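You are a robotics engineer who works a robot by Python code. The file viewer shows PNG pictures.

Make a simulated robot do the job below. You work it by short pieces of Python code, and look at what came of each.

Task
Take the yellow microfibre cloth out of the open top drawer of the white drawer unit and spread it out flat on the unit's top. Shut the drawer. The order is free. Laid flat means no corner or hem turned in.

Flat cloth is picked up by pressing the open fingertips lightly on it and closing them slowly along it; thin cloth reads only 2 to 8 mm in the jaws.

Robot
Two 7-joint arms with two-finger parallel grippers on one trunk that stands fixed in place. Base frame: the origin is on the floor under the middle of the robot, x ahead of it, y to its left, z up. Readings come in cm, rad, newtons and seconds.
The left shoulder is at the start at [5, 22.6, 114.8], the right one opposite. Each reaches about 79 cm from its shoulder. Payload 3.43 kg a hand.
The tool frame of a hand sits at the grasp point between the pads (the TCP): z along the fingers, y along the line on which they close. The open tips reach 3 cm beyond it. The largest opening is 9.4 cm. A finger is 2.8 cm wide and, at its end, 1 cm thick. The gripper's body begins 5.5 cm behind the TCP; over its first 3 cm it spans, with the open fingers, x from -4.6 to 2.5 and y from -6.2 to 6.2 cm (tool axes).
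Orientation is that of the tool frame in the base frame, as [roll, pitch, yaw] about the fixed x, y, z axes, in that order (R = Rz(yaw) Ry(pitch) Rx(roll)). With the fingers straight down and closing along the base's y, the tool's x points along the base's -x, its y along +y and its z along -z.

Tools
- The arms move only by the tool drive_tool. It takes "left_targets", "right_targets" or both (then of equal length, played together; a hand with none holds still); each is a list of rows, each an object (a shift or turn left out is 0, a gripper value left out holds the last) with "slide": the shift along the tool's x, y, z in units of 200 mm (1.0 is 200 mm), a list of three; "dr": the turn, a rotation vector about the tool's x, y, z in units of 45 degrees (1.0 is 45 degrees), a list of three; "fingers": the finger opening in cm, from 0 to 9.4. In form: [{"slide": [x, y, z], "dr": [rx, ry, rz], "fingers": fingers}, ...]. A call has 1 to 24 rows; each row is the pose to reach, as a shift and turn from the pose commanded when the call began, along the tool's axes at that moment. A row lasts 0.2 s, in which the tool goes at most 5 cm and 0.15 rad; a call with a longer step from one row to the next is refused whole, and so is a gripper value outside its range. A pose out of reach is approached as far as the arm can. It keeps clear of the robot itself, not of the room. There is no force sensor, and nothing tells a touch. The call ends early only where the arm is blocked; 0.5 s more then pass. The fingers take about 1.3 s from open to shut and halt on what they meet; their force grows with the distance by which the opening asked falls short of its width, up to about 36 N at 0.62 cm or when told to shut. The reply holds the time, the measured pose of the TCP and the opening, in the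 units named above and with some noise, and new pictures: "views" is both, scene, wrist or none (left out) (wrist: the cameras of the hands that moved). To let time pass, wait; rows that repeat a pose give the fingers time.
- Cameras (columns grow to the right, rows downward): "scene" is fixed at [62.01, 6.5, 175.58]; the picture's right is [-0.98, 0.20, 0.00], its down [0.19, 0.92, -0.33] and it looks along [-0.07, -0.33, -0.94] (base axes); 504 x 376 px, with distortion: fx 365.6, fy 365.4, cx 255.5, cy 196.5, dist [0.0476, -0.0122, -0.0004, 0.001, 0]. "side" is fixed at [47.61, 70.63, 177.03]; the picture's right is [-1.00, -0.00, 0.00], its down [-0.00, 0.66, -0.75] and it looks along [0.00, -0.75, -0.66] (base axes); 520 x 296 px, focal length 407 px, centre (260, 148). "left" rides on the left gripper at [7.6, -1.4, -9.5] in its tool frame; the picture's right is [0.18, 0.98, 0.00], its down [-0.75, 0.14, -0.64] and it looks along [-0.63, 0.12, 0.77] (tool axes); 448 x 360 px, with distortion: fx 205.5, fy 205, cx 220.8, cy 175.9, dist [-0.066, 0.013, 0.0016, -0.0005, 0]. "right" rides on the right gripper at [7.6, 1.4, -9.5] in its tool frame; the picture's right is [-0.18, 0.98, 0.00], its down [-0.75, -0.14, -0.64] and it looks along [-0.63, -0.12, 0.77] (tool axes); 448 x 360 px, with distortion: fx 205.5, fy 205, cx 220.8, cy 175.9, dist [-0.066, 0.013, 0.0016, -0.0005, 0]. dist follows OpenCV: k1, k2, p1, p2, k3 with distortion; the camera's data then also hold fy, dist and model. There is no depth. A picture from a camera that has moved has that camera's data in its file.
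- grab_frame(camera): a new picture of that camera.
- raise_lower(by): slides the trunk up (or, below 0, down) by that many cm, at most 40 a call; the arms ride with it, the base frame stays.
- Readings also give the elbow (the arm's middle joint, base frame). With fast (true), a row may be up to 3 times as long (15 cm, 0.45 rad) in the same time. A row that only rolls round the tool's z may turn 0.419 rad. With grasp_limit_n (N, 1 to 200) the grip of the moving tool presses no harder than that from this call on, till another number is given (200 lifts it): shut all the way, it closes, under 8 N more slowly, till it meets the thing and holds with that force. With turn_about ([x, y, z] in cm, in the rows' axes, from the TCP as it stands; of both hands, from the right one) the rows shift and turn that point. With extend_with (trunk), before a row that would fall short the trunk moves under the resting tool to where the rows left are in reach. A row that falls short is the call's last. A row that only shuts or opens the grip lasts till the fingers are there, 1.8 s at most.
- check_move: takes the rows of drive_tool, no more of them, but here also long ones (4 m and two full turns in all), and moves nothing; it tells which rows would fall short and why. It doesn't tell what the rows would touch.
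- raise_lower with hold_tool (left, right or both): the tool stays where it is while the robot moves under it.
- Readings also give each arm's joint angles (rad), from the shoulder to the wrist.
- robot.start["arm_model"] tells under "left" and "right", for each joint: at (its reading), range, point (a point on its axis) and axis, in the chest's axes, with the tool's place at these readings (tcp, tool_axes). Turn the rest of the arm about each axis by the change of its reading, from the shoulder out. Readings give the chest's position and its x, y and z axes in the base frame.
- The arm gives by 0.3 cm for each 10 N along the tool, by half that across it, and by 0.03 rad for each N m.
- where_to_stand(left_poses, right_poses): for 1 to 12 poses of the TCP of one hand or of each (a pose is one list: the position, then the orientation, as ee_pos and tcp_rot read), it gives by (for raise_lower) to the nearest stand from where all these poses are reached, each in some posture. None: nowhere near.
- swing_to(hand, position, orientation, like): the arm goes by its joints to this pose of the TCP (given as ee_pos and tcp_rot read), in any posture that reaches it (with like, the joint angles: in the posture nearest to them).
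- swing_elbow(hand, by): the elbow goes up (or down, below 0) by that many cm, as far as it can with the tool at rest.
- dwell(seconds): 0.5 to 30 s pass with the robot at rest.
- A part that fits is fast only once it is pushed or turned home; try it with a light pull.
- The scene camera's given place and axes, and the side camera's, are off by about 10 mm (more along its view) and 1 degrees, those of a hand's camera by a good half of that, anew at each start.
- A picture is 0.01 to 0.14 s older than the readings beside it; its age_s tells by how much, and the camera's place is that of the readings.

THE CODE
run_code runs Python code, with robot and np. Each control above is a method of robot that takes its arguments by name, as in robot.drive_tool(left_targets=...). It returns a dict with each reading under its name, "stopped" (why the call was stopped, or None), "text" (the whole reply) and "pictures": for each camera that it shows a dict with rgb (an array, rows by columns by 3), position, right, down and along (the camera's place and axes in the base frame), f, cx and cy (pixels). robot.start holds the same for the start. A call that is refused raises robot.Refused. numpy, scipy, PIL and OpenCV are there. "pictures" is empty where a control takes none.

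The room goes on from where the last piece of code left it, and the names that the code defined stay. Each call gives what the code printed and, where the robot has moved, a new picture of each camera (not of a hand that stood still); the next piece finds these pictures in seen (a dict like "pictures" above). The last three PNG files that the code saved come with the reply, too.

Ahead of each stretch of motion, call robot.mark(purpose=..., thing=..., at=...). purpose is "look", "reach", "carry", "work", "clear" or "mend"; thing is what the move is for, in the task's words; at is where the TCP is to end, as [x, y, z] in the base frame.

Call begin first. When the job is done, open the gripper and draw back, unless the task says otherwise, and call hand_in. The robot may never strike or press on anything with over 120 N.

Request:
begin()

```text
The code runs in /workdir/runs/start0.
time_s: 0.0
left_ee_pos: [43.96, 10.6, 119.77]
left_tcp_rot: [3.141, 0.0, -3.139]
left_gripper_width: 9.38
left_joint angles: [2.128, 0.461, -1.581, 1.456, -1.091, 1.854, -2.077]
left_elbow: [28.58, 34.22, 129.63]
right_ee_pos: [47.05, -11.93, 113.38]
right_tcp_rot: [-3.142, 0.001, 3.14]
right_gripper_width: 9.41
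right_joint angles: [2.211, 0.457, -1.93, 1.482, -1.004, 1.583, -2.217]
right_elbow: [27.64, -34.6, 130.7]
trunk travel left (down, up): [-17.5, 9.2]
chest position: [-0.02, -0.02, 114.76]
chest axes: [[1.0, 0.0, 0.0], [0.0, 1.0, 0.0], [0.0, 0.0, 1.0]]
at 0 s; pictures: scene, right, left, side
```

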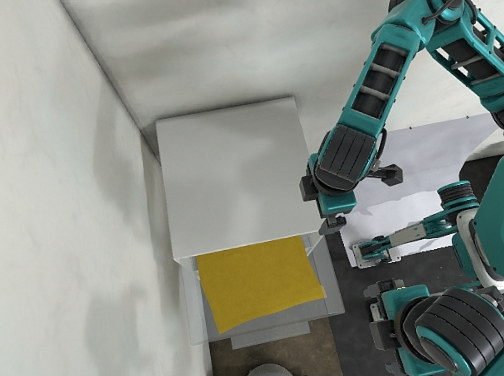

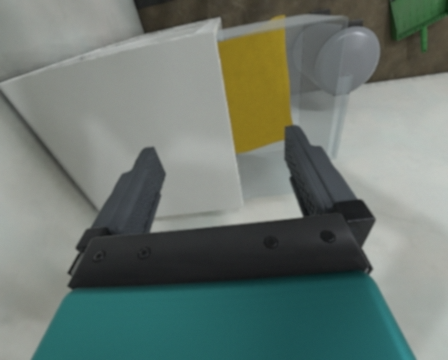

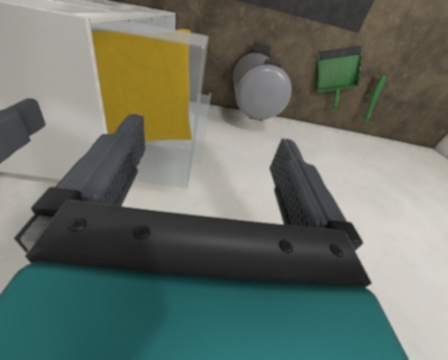

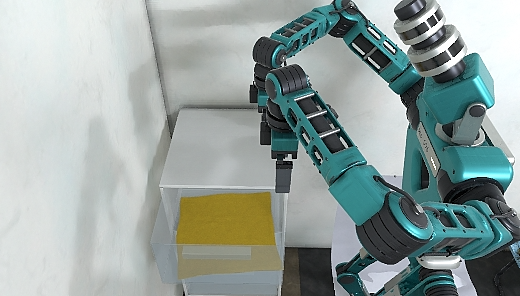

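```python
from PIL import Image
import cv2
S=robot.start
print(S.keys())
for k,p in S['pictures'].items():
    print(k,{a:b for a,b in p.items() if a!='rgb'})
print(S['arm_model'])
def up(img,name,s=3,box=None):
    im=Image.fromarray(np.asarray(img).astype(np.uint8))
    if box: im=im.crop(box)
    im=im.resize((int(im.width*s),int(im.height*s)),Image.BICUBIC); im.save(name)
P0=S['pictures']
up(P0['scene']['rgb'],'a.png',4,(130,80,380,376))
up(P0['side']['rgb'],'b.png',5,(130,80,330,296))
up(P0['right']['rgb'],'c.png',3,(0,0,448,260))
```

```text
dict_keys(['stopped', 'text', 'time_s', 'left_ee_pos', 'left_tcp_rot', 'left_gripper_width', 'left_joint angles', 'left_elbow', 'right_ee_pos', 'right_tcp_rot', 'right_gripper_width', 'right_joint angles', 'right_elbow', 'trunk travel left (down, up)', 'chest position', 'chest axes', 'pictures', 'arm_model'])
scene {'position': array([ 62.01,   6.5 , 175.58]), 'right': array([-0.9798,  0.1999,  0.    ]), 'down': array([ 0.1884,  0.9236, -0.3338]), 'along': array([-0.0667, -0.3271, -0.9426]), 'f': 365.6, 'cx': 255.5, 'cy': 196.5, 'fy': 365.4, 'dist': array([ 0.0476, -0.0122, -0.0004,  0.001 ,  0.    ]), 'model': 'radial', 'age_s': 0.13}
right {'position': array([ 39.45, -10.45, 122.74]), 'right': array([1.860e-01, 9.825e-01, 4.000e-04]), 'down': array([ 0.7523, -0.1426,  0.6432]), 'along': array([ 0.6319, -0.1194, -0.7658]), 'f': 205.5, 'cx': 220.8, 'cy': 175.9, 'fy': 205.0, 'dist': array([-0.066 ,  0.013 ,  0.0016, -0.0005,  0.    ]), 'model': 'radial', 'age_s': 0.108}
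left {'position': array([ 36.57,   9.32, 129.26]), 'right': array([-0.1856,  0.9826,  0.0014]), 'down': array([0.7535, 0.1414, 0.6421]), 'along': array([ 0.6307,  0.1202, -0.7667]), 'f': 205.5, 'cx': 220.8, 'cy': 175.9, 'fy': 205.0, 'dist': array([-0.066 ,  0.013 ,  0.0016, -0.0005,  0.    ]), 'model': 'radial', 'age_s': 0.128}
side {'position': array([ 47.61,  70.63, 177.03]), 'right': array([-1.    , -0.0044,  0.    ]), 'down': array([-0.0029,  0.6646, -0.7472]), 'along': array([ 0.0033, -0.7472, -0.6646]), 'f': 406.6, 'cx': 260.0, 'cy': 148.0, 'age_s': 0.13}
{'left': {'at': [2.12738, 0.46024, -1.58057, 1.45578, -1.09013, 1.85302, -2.07729], 'range': [[-1.15192, 2.96706], [-0.40143, 2.56563], [-2.56563, 2.56563], [0.03491, 2.51327], [-2.86234, 2.86234], [-2.00713, 2.00713], [-3.00197, 3.00197]], 'point': [[5.0, 16.12, 0.0], [5.0, 22.56, 0.0], [11.93, 26.61, 4.31], [28.87, 34.27, 14.83], [34.69, 27.46, 18.35], [44.03, 10.69, 23.93], [44.03, 10.68, 18.43]], 'axis': [[0.0, -1.0, 0.0], [-0.5283, 0.0, 0.849], [-0.7607, -0.4442, -0.4733], [0.5246, 0.0088, -0.8513], [-0.467, 0.839, -0.2792], [0.8737, 0.4865, 0.0004], [-0.0007, 0.0005, 1.0]], 'slides': [False, False, False, False, False, False, False], 'tcp': [44.04, 10.68, 4.93], 'tool_axes': [[-1.0, -0.0015, -0.0007], [-0.0015, 1.0, -0.0005], [0.0007, -0.0005, -1.0]]}, 'right': {'at': [2.21151, 0.45745, -1.92981, 1.48213, -1.00426, 1.58336, -2.21674], 'range': [[-1.15192, 2.96706], [-0.40143, 2.56563], [-2.56563, 2.56563], [0.03491, 2.51327], [-2.86234, 2.86234], [-2.00713, 2.00713], [-3.00197, 3.00197]], 'point': [[5.0, -16.12, 0.0], [5.0, -22.56, 0.0], [11.56, -26.59, 4.89], [27.93, -34.3, 16.23], [34.94, -27.82, 17.42], [47.0, -11.88, 17.69], [47.0, -11.88, 12.19]], 'axis': [[0.0, -1.0, 0.0], [0.5978, 0.0, -0.8016], [0.7192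, -0.4416, 0.5363], [-0.4353, 0.3152, 0.8433], [0.603, 0.7976, 0.0131], [-0.7977, 0.6031, -0.0008], [0.001, 0.0, -1.0]], 'slides': [False, False, False, False, False, False, False], 'tcp': [47.02, -11.88, -1.31], 'tool_axes': [[-1.0, 0.0015, -0.001], [0.0015, 1.0, 0.0], [0.001, 0.0, -1.0]]}}
at 0 s; pictures: a.png, b.png, c.png
```

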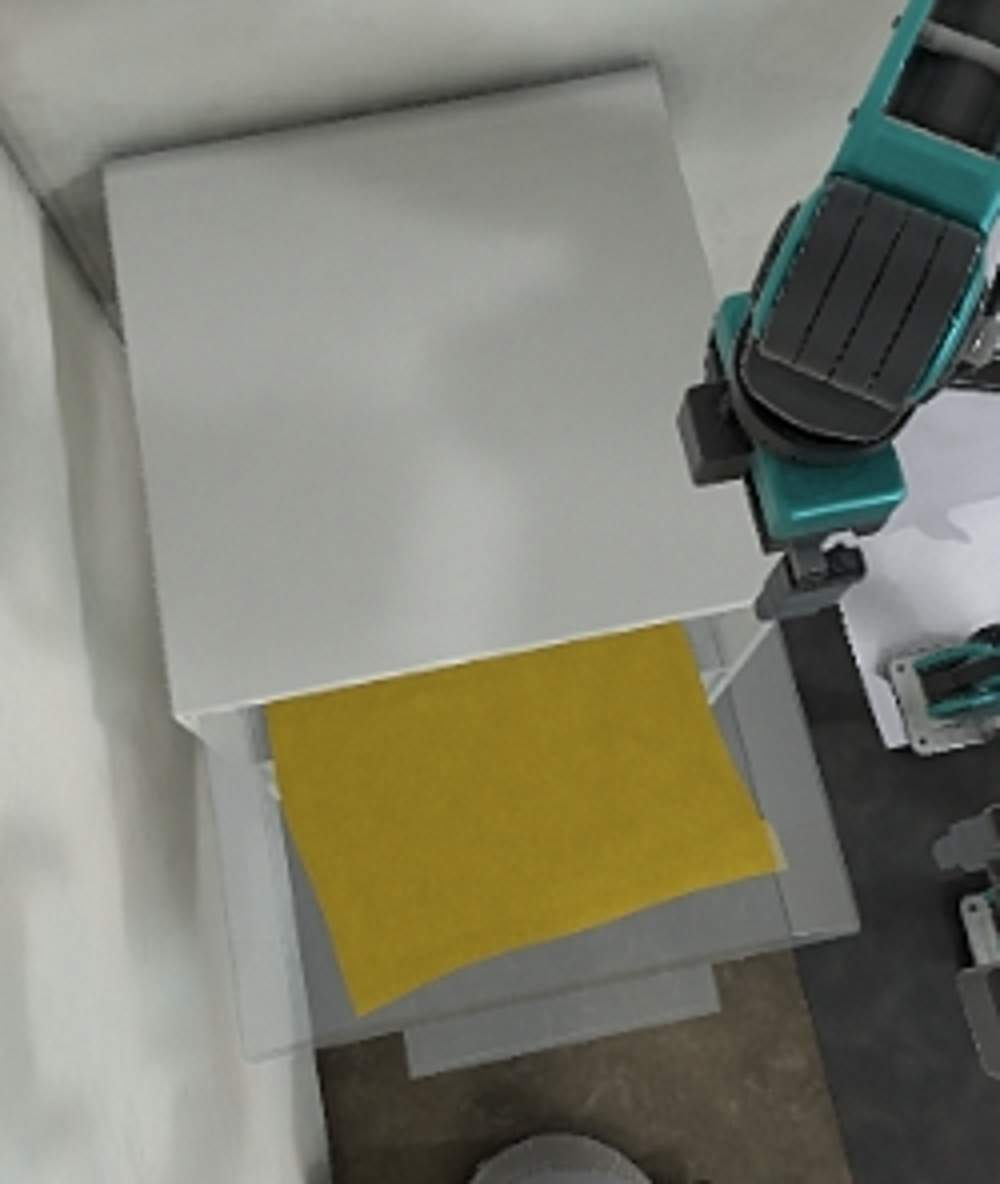

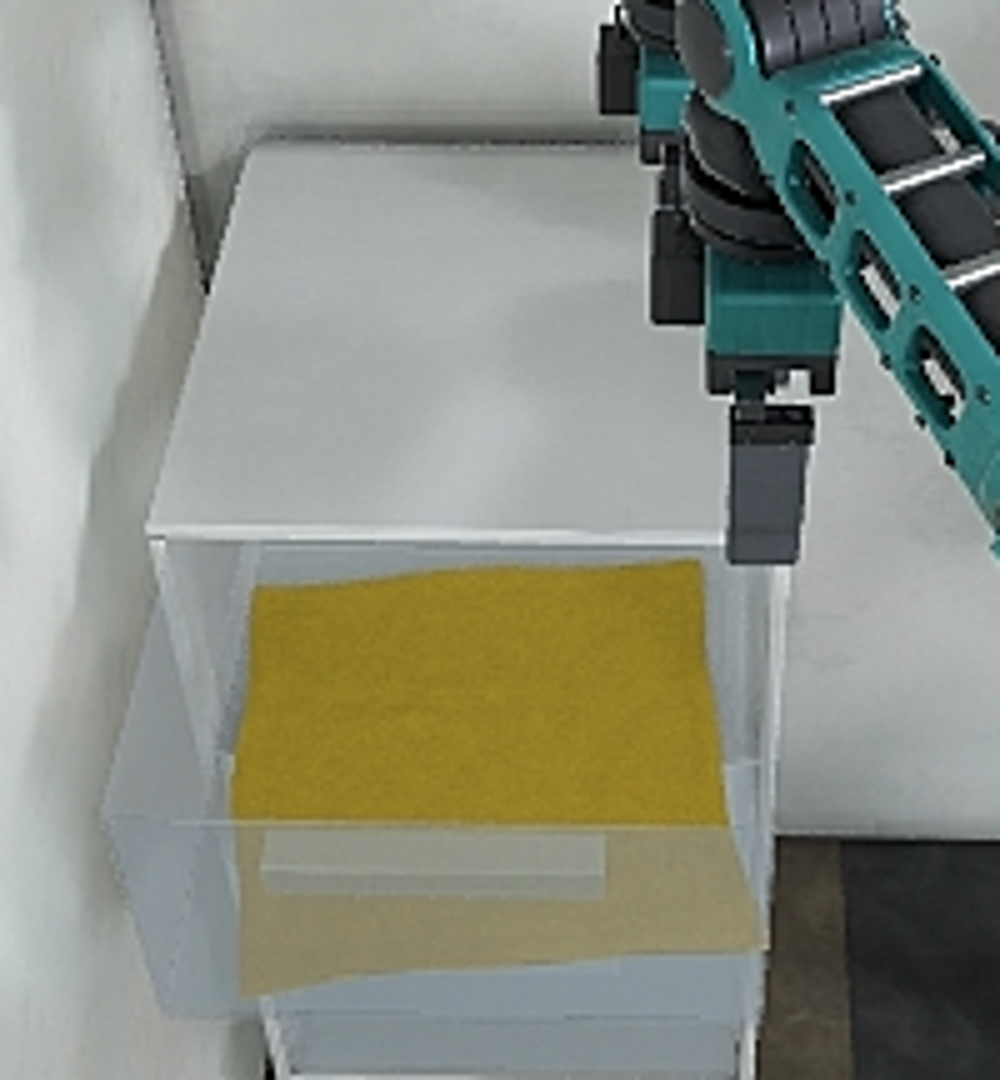

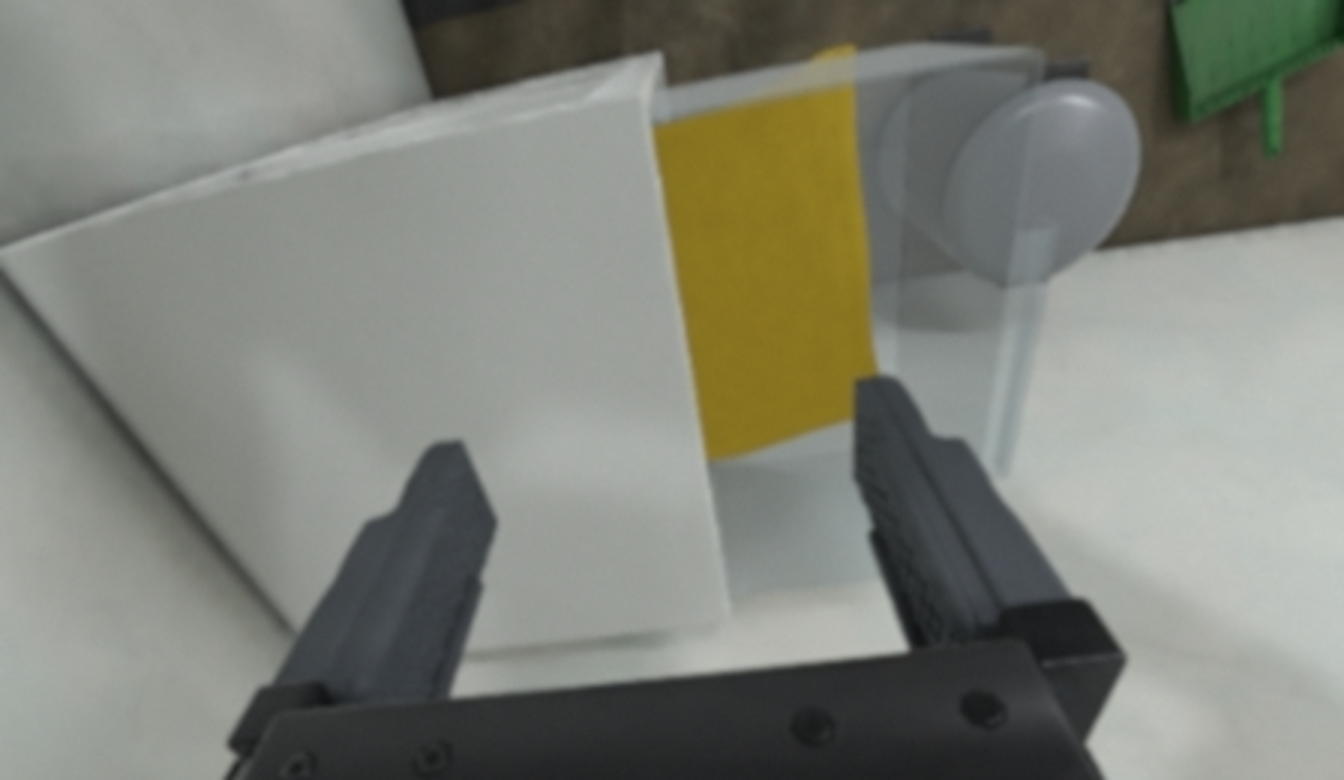

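```python
up(P0['left']['rgb'],'a.png',5,(0,0,260,220))
up(P0['side']['rgb'],'b.png',7,(140,170,300,296))
up(P0['scene']['rgb'],'c.png',6,(160,210,360,376))
def ray(p,uv):
    K=np.array([[p['f'],0,p['cx']],[0,p.get('fy',p['f']),p['cy']],[0,0,1]])
    d=np.array(p.get('dist',np.zeros(5)),float)
    x,y=cv2.undistortPoints(np.array([[uv]],float),K,d)[0,0]
    v=np.array(p['along'])+x*np.array(p['right'])+y*np.array(p['down'])
    return np.array(p['position'],float),v/np.linalg.norm(v)
def proj(p,X):
    K=np.array([[p['f'],0,p['cx']],[0,p.get('fy',p['f']),p['cy']],[0,0,1]])
    d=np.array(p.get('dist',np.zeros(5)),float)
    X=np.atleast_2d(np.array(X,float))-p['position']
    c=np.stack([X@p['right'],X@p['down'],X@p['along']],1)
    return cv2.projectPoints(c,np.zeros(3),np.zeros(3),K,d)[0][:,0]
def tri(obs):
    A=np.zeros((3,3));b=np.zeros(3);rs=[]
    for p,uv in obs:
        o,v=ray(p,uv);M=np.eye(3)-np.outer(v,v);A+=M;b+=M@o;rs.append((o,v))
    X=np.linalg.solve(A,b)
    return X.round(1),[round(float(np.linalg.norm(np.cross(X-o,v))),2) for o,v in rs]
def onz(p,uv,z):
    o,v=ray(p,uv);return (o+v*(z-o[2])/v[2]).round(1)
sc,sd,L,R=P0['scene'],P0['side'],P0['left'],P0['right']
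def a(x,y):return (sc,(130+x/4-.5,80+y/4-.5))
def b(x,y):return (sd,(130+x/5-.5,80+y/5-.5))
def c(x,y):return (R,(x/3-.5,y/3-.5))
print('top far back',tri([a(104,164),b(250,146)]))
print('top far front',tri([a(174,714),b(148,528),c(730,618)]))
print('top near front',tri([a(755,600),c(645,92)]))
print('top near back',tri([a(655,66),c(0,255)]))
print('cloth far front',tri([a(360,1016),b(241,997)]))
print('cloth near front',tri([a(787,869),b(768,948),c(855,45)]))
print('drawer far front top',tri([a(245,1060),b(103,817)]))
print('drawer near front top',tri([a(860,930),c(1040,52)]))
print('handle far',tri([a(412,1079),b(262,868)]))
print('handle near',tri([a(720,1010),b(605,872)]))
```

```text
top far back (array([ 77.9, -50.7,  88.3]), [0.16, 0.16])
top far front (array([ 78.1, -12.3,  88.5]), [0.16, 0.14, 0.1])
top near front (array([ 41.8, -12.2,  86.6]), [0.54, 0.54])
top near back (array([ 40.4, -50.3,  87.7]), [1.14, 1.14])
cloth far front (array([72.2,  6.3, 67.6]), [0.14, 0.14])
cloth near front (array([41.4,  2.9, 68.4]), [0.57, 0.56, 0.98])
drawer far front top (array([76.9,  7.2, 87. ]), [0.02, 0.02])
drawer near front top (array([42.3,  7. , 88.2]), [0.77, 0.77])
handle far (array([68.1, 10.1, 86.7]), [0.06, 0.06])
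handle near (array([50.3, 10.1, 86.4]), [0.06, 0.06])
at 0 s; pictures: a.png, b.png, c.png
```

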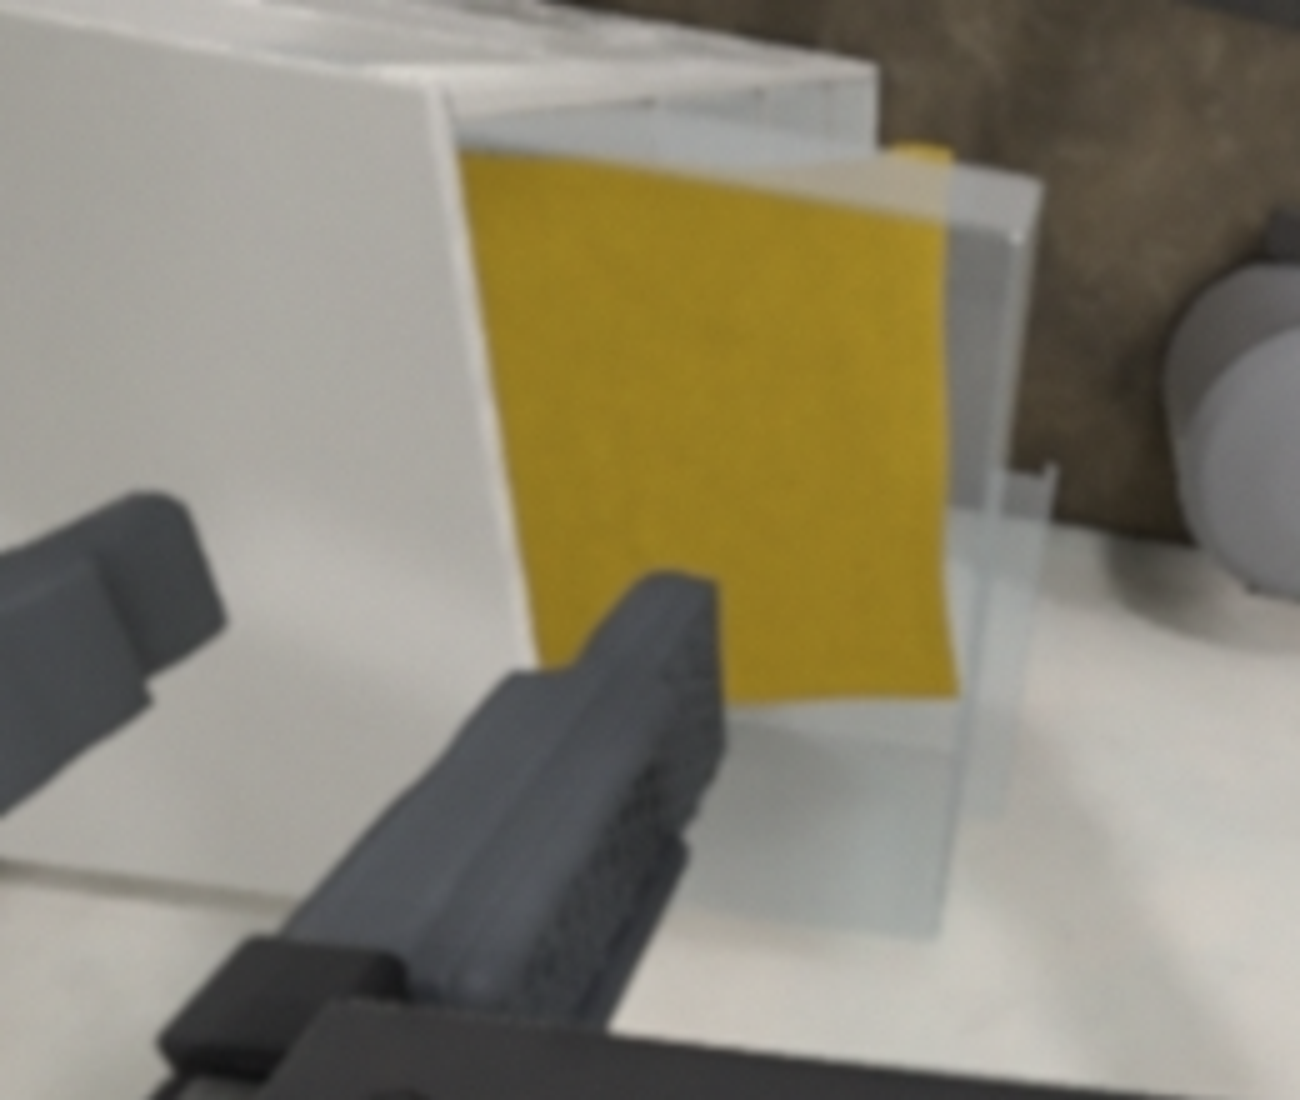

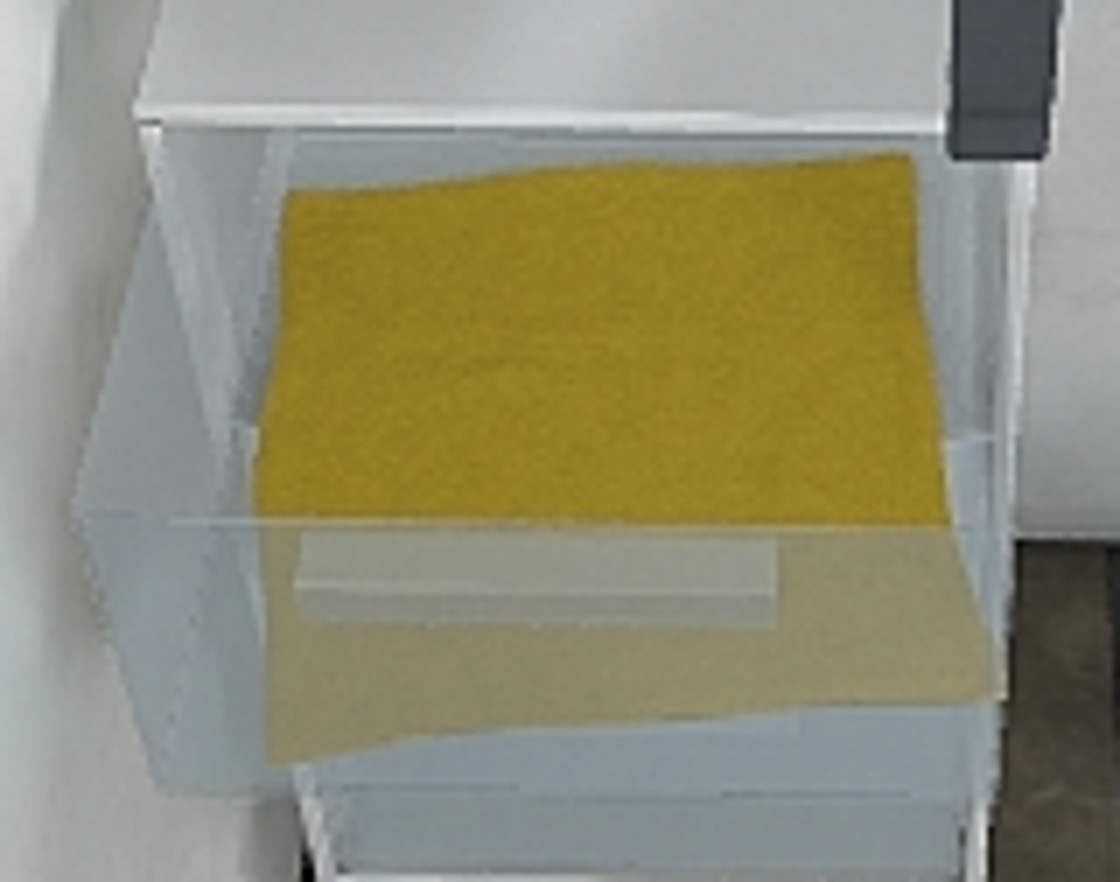

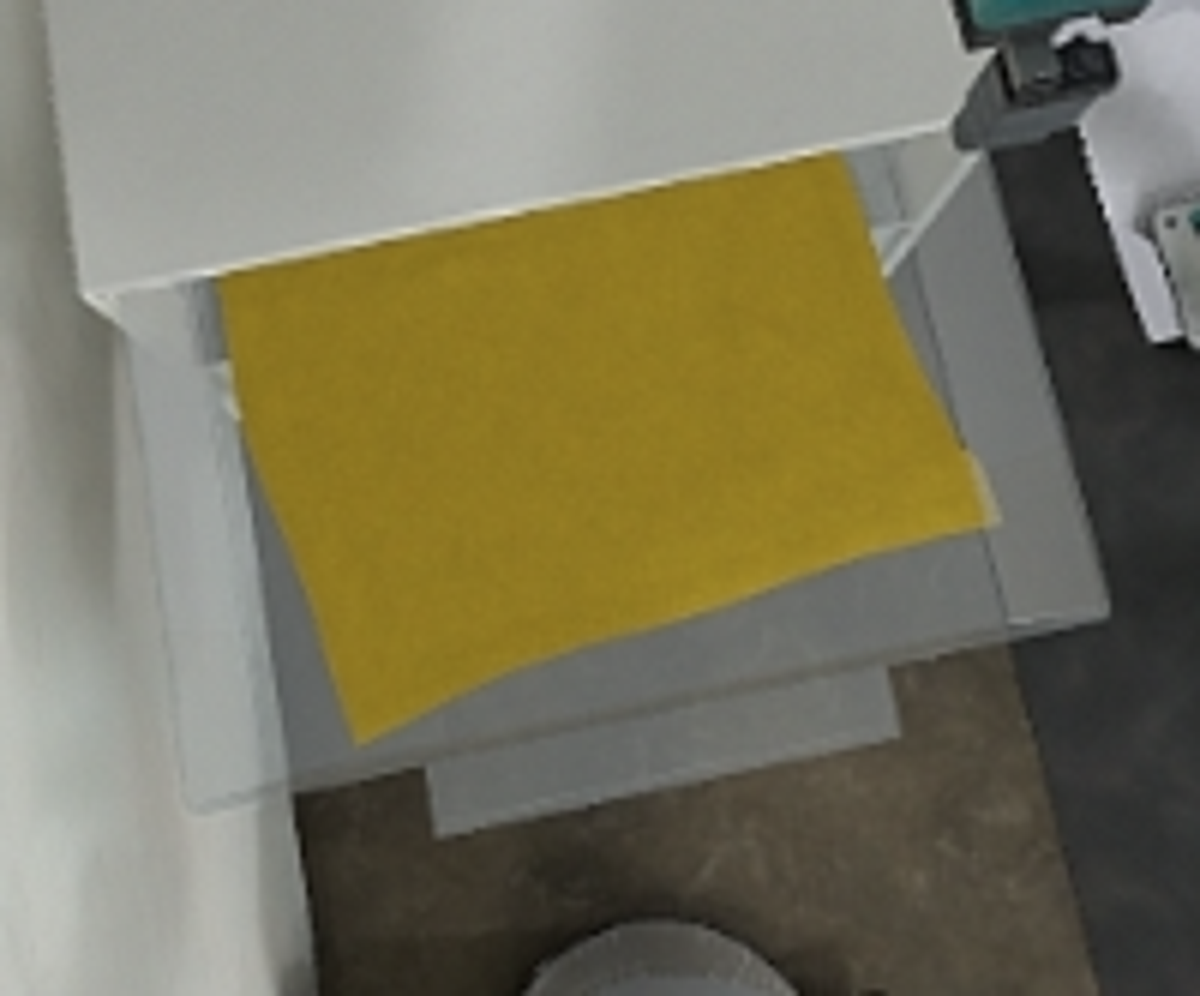

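```python
def avg(cam,n=6):
    ps=[robot.grab_frame(camera=cam)['pictures'][cam] for i in range(n)]
    p=dict(ps[-1]); p['rgb']=np.mean([q['rgb'].astype(float) for q in ps],0)
    for k in ['position','right','down','along']: p[k]=np.mean([q[k] for q in ps],0)
    return p
A0={k:avg(k) for k in ['scene','side','left','right']}
sc,sd,L,R=[A0[k] for k in ['scene','side','left','right']]
print('back wall base',onz(sd,(300,247),0),onz(sd,(330,248),0),onz(sc,(400,129),0),onz(sc,(480,114),0))
print('far wall base',onz(sc,(210,345),0),onz(sc,(213,374),0),onz(L,(300,124),0),onz(L,(420,143),0),onz(R,(380,81),0),onz(R,(440,73),0))
for uv in [(250,588),(700,560),(241,997),(768,948)]:
    print(onz(sd,(130+uv[0]/5-.5,80+uv[1]/5-.5),67.7))
def enh(img,lo,hi):
    return np.clip((np.asarray(img,float)-lo)/(hi-lo)*255,0,255)
up(enh(sc['rgb'],40,200),'a.png',3)
up(enh(sd['rgb'],60,230),'b.png',3)
up(enh(sc['rgb'],60,170),'c.png',10,(280,190,400,330))
```

```text
back wall base [ 27.6 -51.9  -0. ] [ 12.2 -51.3   0. ] [-34.5 -76.7   0. ] [-79.2 -76.6  -0. ]
far wall base [83.3  9.9  0. ] [83.8 21.5  0. ] [87.1 74.3  0. ] [ 82.3 172.8   0. ] [86.7 75.1  0. ] [ 87.4 109.8   0. ]
[ 76.7 -25.8  67.7]
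[ 44.6 -28.7  67.7]
[72.3  6.3 67.7]
[40.9  2.9 67.7]
at 0 s; pictures: a.png, b.png, c.png
```

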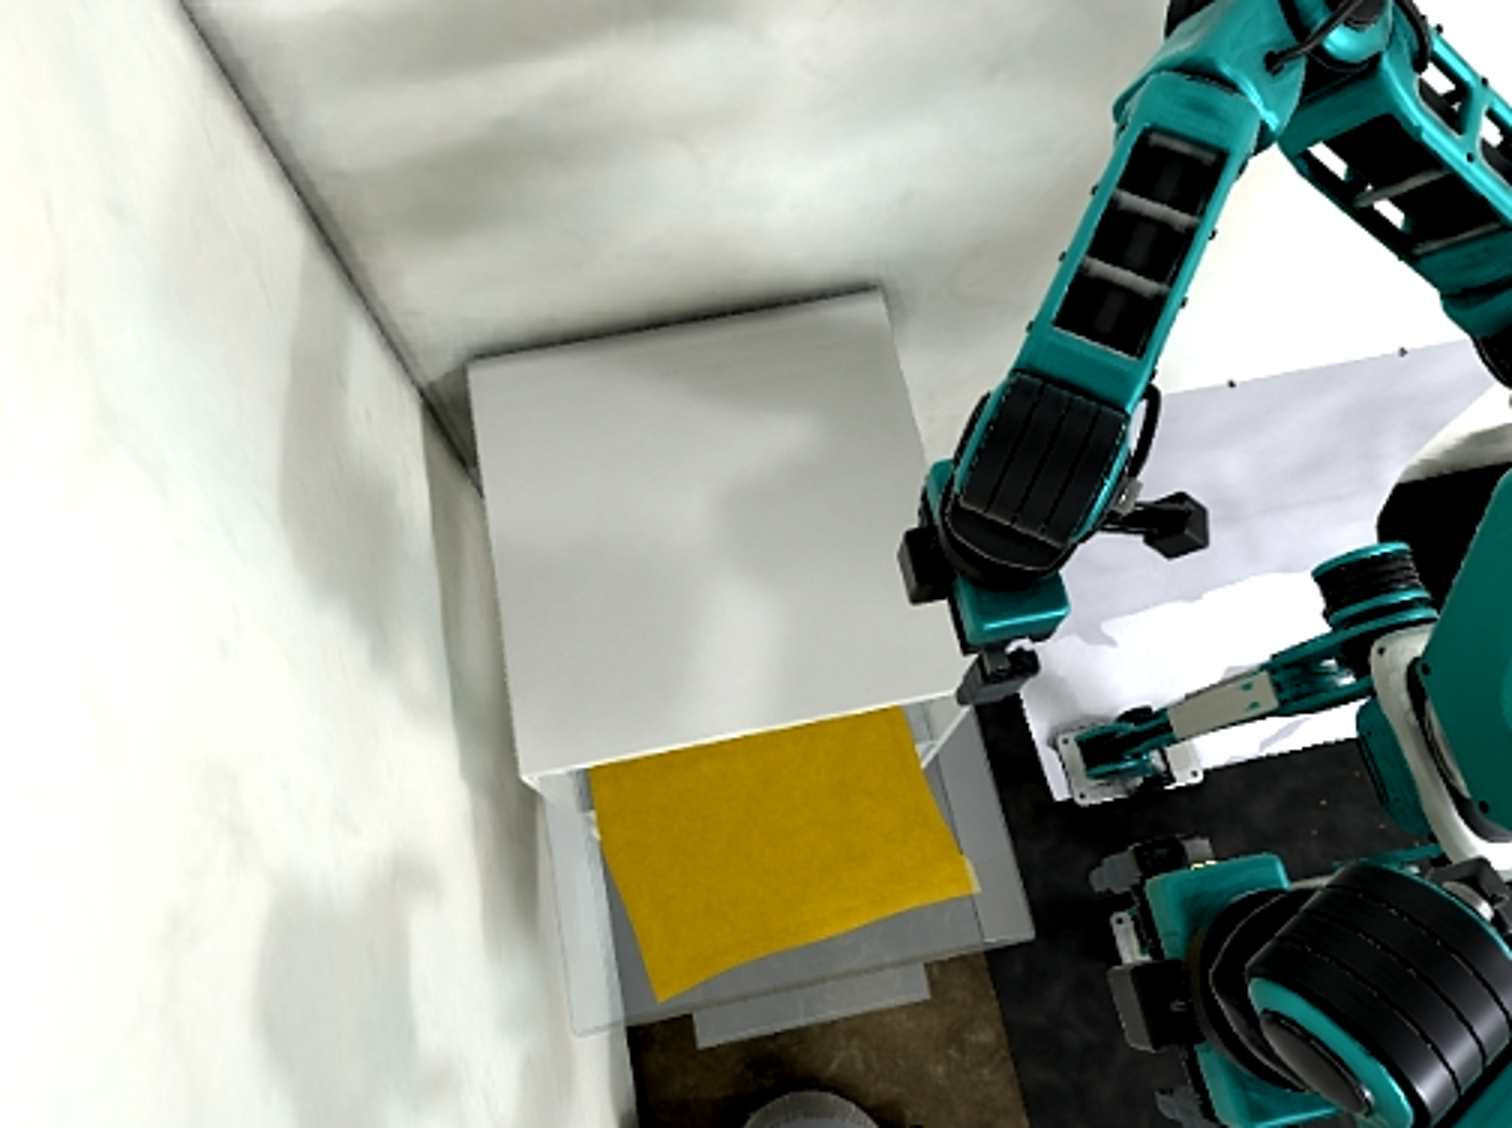

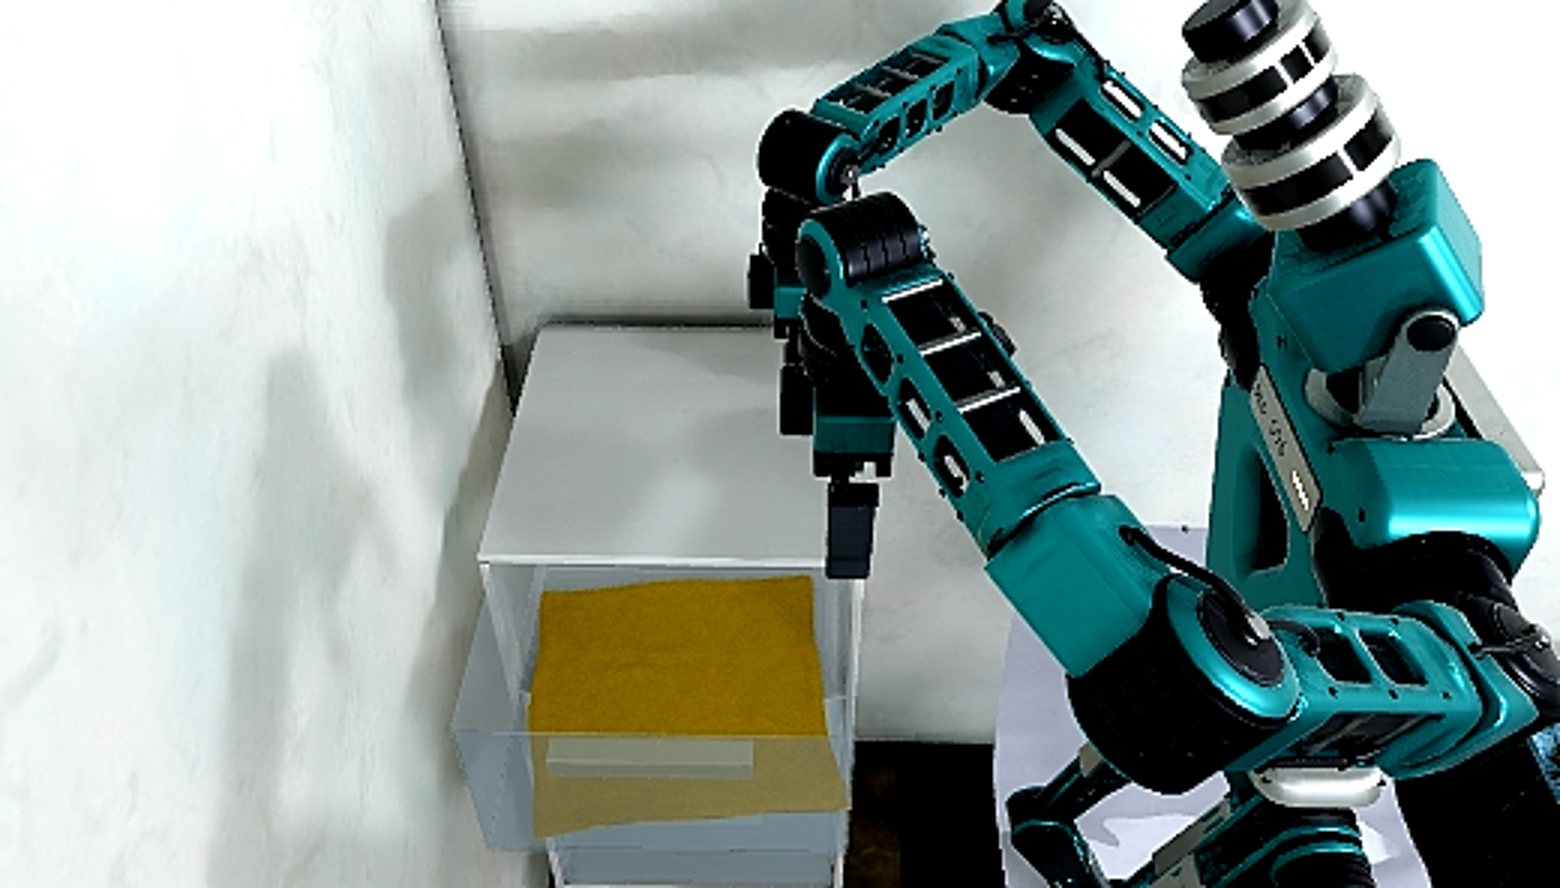

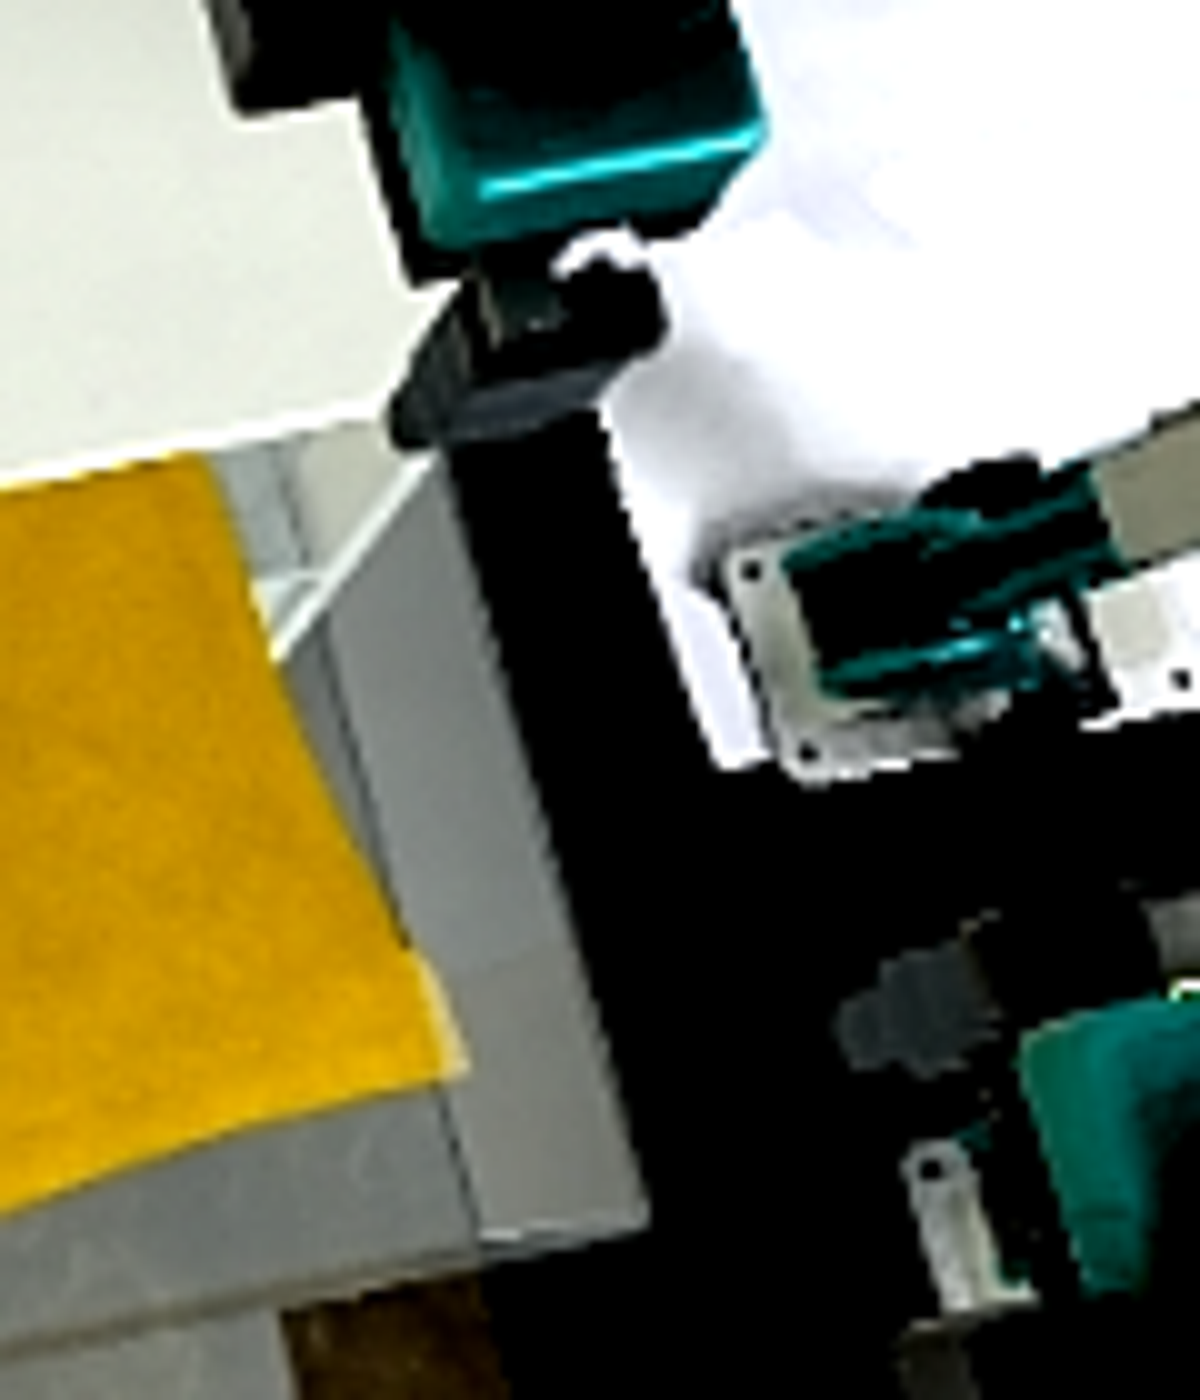

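```python
from scipy.spatial.transform import Rotation as Rot
from scipy.optimize import least_squares
def px(x,y,s,ox=0,oy=0): return (ox+x/s-.5,oy+y/s-.5)
# params: x0,x1,y0,y1,zt, dx0,dx1,dy,dzt,dzb, hx0,hx1,hy,hz, NF(x,y),FF(x,y),zc, yaw
def pts(q):
    x0,x1,y0,y1,zt,dx0,dx1,dy,dzt,dzb,hx0,hx1,hy,hz,nx,ny,fx,fy,yaw=q[:19]
    D=dict(TFB=(x1,y0,zt),TNB=(x0,y0,zt),TFF=(x1,y1,zt),TNF=(x0,y1,zt),DFT=(dx1,dy,dzt),DNT=(dx0,dy,dzt),DFB=(dx1,dy,dzb),DNB=(dx0,dy,dzb),
       HN=(hx0,hy,hz),HF=(hx1,hy,hz),NF=(nx,ny,dzb+0.5),FF=(fx,fy,dzb+0.5))
    Rz=Rot.from_euler('z',yaw).as_matrix();c0=np.array([60,-12,0])
    D={k:Rz@(np.array(v)-c0)+c0 for k,v in D.items()}
    D['LF1']=np.array([43.96+1.35,16.2,116.8]);D['LF2']=np.array([43.96-1.35,16.2,116.8])
    return D
OBS=[('scene','TFB',px(469,363,3)),('scene','TNB',px(882,290,3)),('scene','TFF',px(520,777,3)),('scene','DFT',px(574,1036,3)),('scene','DNT',px(1034,939,3)),
('scene','HF',px(436,838,6,160,210)),('scene','HN',px(900,736,6,160,210)),('scene','NF',px(468,1070,10,280,190)),('scene','FF',px(357,746,6,160,210)),
('side','TFB',px(540,328,3)),('side','TFF',px(135,106,7,140,170)),('side','DFT',px(72,514,7,140,170)),('side','DFB',px(160,795,7,140,170)),
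('side','HF',px(294,584,7,140,170)),('side','HN',px(778,590,7,140,170)),('side','NF',px(1007,698,7,140,170)),('side','FF',px(267,769,7,140,170)),
('side','LF1',px(727,563,5,130,80)),('side','LF2',px(797,564,5,130,80)),
('left','TNF',px(432,88,5)),('left','DNT',px(1018,236,5)),('left','DNB',px(1045,183,5)),('left','DFT',px(942,938,5)),('left','NF',px(952,147,5)),('left','FF',px(960,696,5)),('left','HF',px(1000,820,5)),
('right','TNF',px(645,92,3)),('right','TFF',px(728,620,3)),('right','NF',px(857,44,3)),('right','DNT',px(1043,62,3))]
cams=['scene','side','left','right']
def adj(p,d):
    p=dict(p);Rm=Rot.from_rotvec(d[3:]).as_matrix()
    p['position']=p['position']+d[:3]
    for k in ['right','down','along']:p[k]=Rm@p[k]
    return p
sig={'scene':(0.8,0.012),'side':(0.8,0.012),'left':(0.4,0.008),'right':(0.4,0.008)}
def res(q):
    D=pts(q);C={c:adj(A0[c],q[19+6*i:25+6*i]) for i,c in enumerate(cams)}
    r=[(proj(C[c],D[n])[0]-uv)/0.6 for c,n,uv in OBS]
    for i,c in enumerate(cams):
        d=q[19+6*i:25+6*i];r+= [d[:3]/sig[c][0],d[3:]/sig[c][1]]
    return np.concatenate(r)
q0=np.r_[41,78,-50.5,-12.3,88,42.3,77,7,87,67.3,50.3,68,10,86.5,41,3,72,6,0,np.zeros(24)]
sol=least_squares(res,q0,loss='soft_l1')
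cov=np.linalg.inv(sol.jac.T@sol.jac);sg=np.sqrt(np.diag(cov))
for n,v,s in zip('x0,x1,y0,y1,zt,dx0,dx1,dy,dzt,dzb,hx0,hx1,hy,hz,nx,ny,fx,fy,yaw'.split(','),sol.x,sg):print(n,round(v,3),round(s,3))
print(sol.x[19:].reshape(4,6).round(3))
for o,r in zip(OBS,res(sol.x)[:2*len(OBS)].reshape(-1,2)*.6):print(o[:2],r.round(1))
```

```text
x0 40.692 0.286
x1 78.989 0.438
y0 -50.678 0.82
y1 -12.394 0.458
zt 87.965 0.552
dx0 42.262 0.282
dx1 77.685 0.42
dy 7.187 0.366
dzt 86.269 0.565
dzb 66.188 0.786
hx0 50.915 0.286
hx1 68.863 0.355
hy 9.832 0.358
hz 85.942 0.547
nx 41.395 0.297
ny 2.443 0.452
fx 73.162 0.429
fy 6.155 0.432
yaw -0.004 0.007
[[ 0.3   -0.399 -0.613  0.002 -0.006  0.   ]
 [-0.049 -0.077 -0.024  0.002 -0.003  0.006]
 [-0.017  0.001 -0.046  0.002 -0.    -0.008]
 [-0.92  -0.059  0.558 -0.016 -0.002  0.016]]
('scene', 'TFB') [-0.1 -0.2]
('scene', 'TNB') [-0.1  0.3]
('scene', 'TFF') [0.3 0.1]
('scene', 'DFT') [0. 0.]
('scene', 'DNT') [-0.3 -0.1]
('scene', 'HF') [-0.3 -0.2]
('scene', 'HN') [0.3 0. ]
('scene', 'NF') [0.6 0.2]
('scene', 'FF') [-0.2 -0.1]
('side', 'TFB') [ 0.  -0.1]
('side', 'TFF') [-0.1  0.2]
('side', 'DFT') [0.1 0.4]
('side', 'DFB') [-0.1 -0.1]
('side', 'HF') [ 0.1 -0. ]
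('side', 'HN') [-0.4 -0.1]
('side', 'NF') [0.1 0.1]
('side', 'FF') [ 0.  -0.2]
('side', 'LF1') [0.3 0. ]
('side', 'LF2') [-0.1 -0.1]
('left', 'TNF') [-0.1 -0.3]
('left', 'DNT') [0.  0.4]
('left', 'DNB') [-0.4  0.2]
('left', 'DFT') [-0.8 -0. ]
('left', 'NF') [0.1 0. ]
('left', 'FF') [ 0.6 -0.1]
('left', 'HF') [ 0.5 -0.2]
('right', 'TNF') [0.1 0.2]
('right', 'TFF') [-0.1  0.2]
('right', 'NF') [-0.6  0.3]
('right', 'DNT') [ 0.3 -0.8]
at 0 s; pictures: none, as the robot has not moved
```

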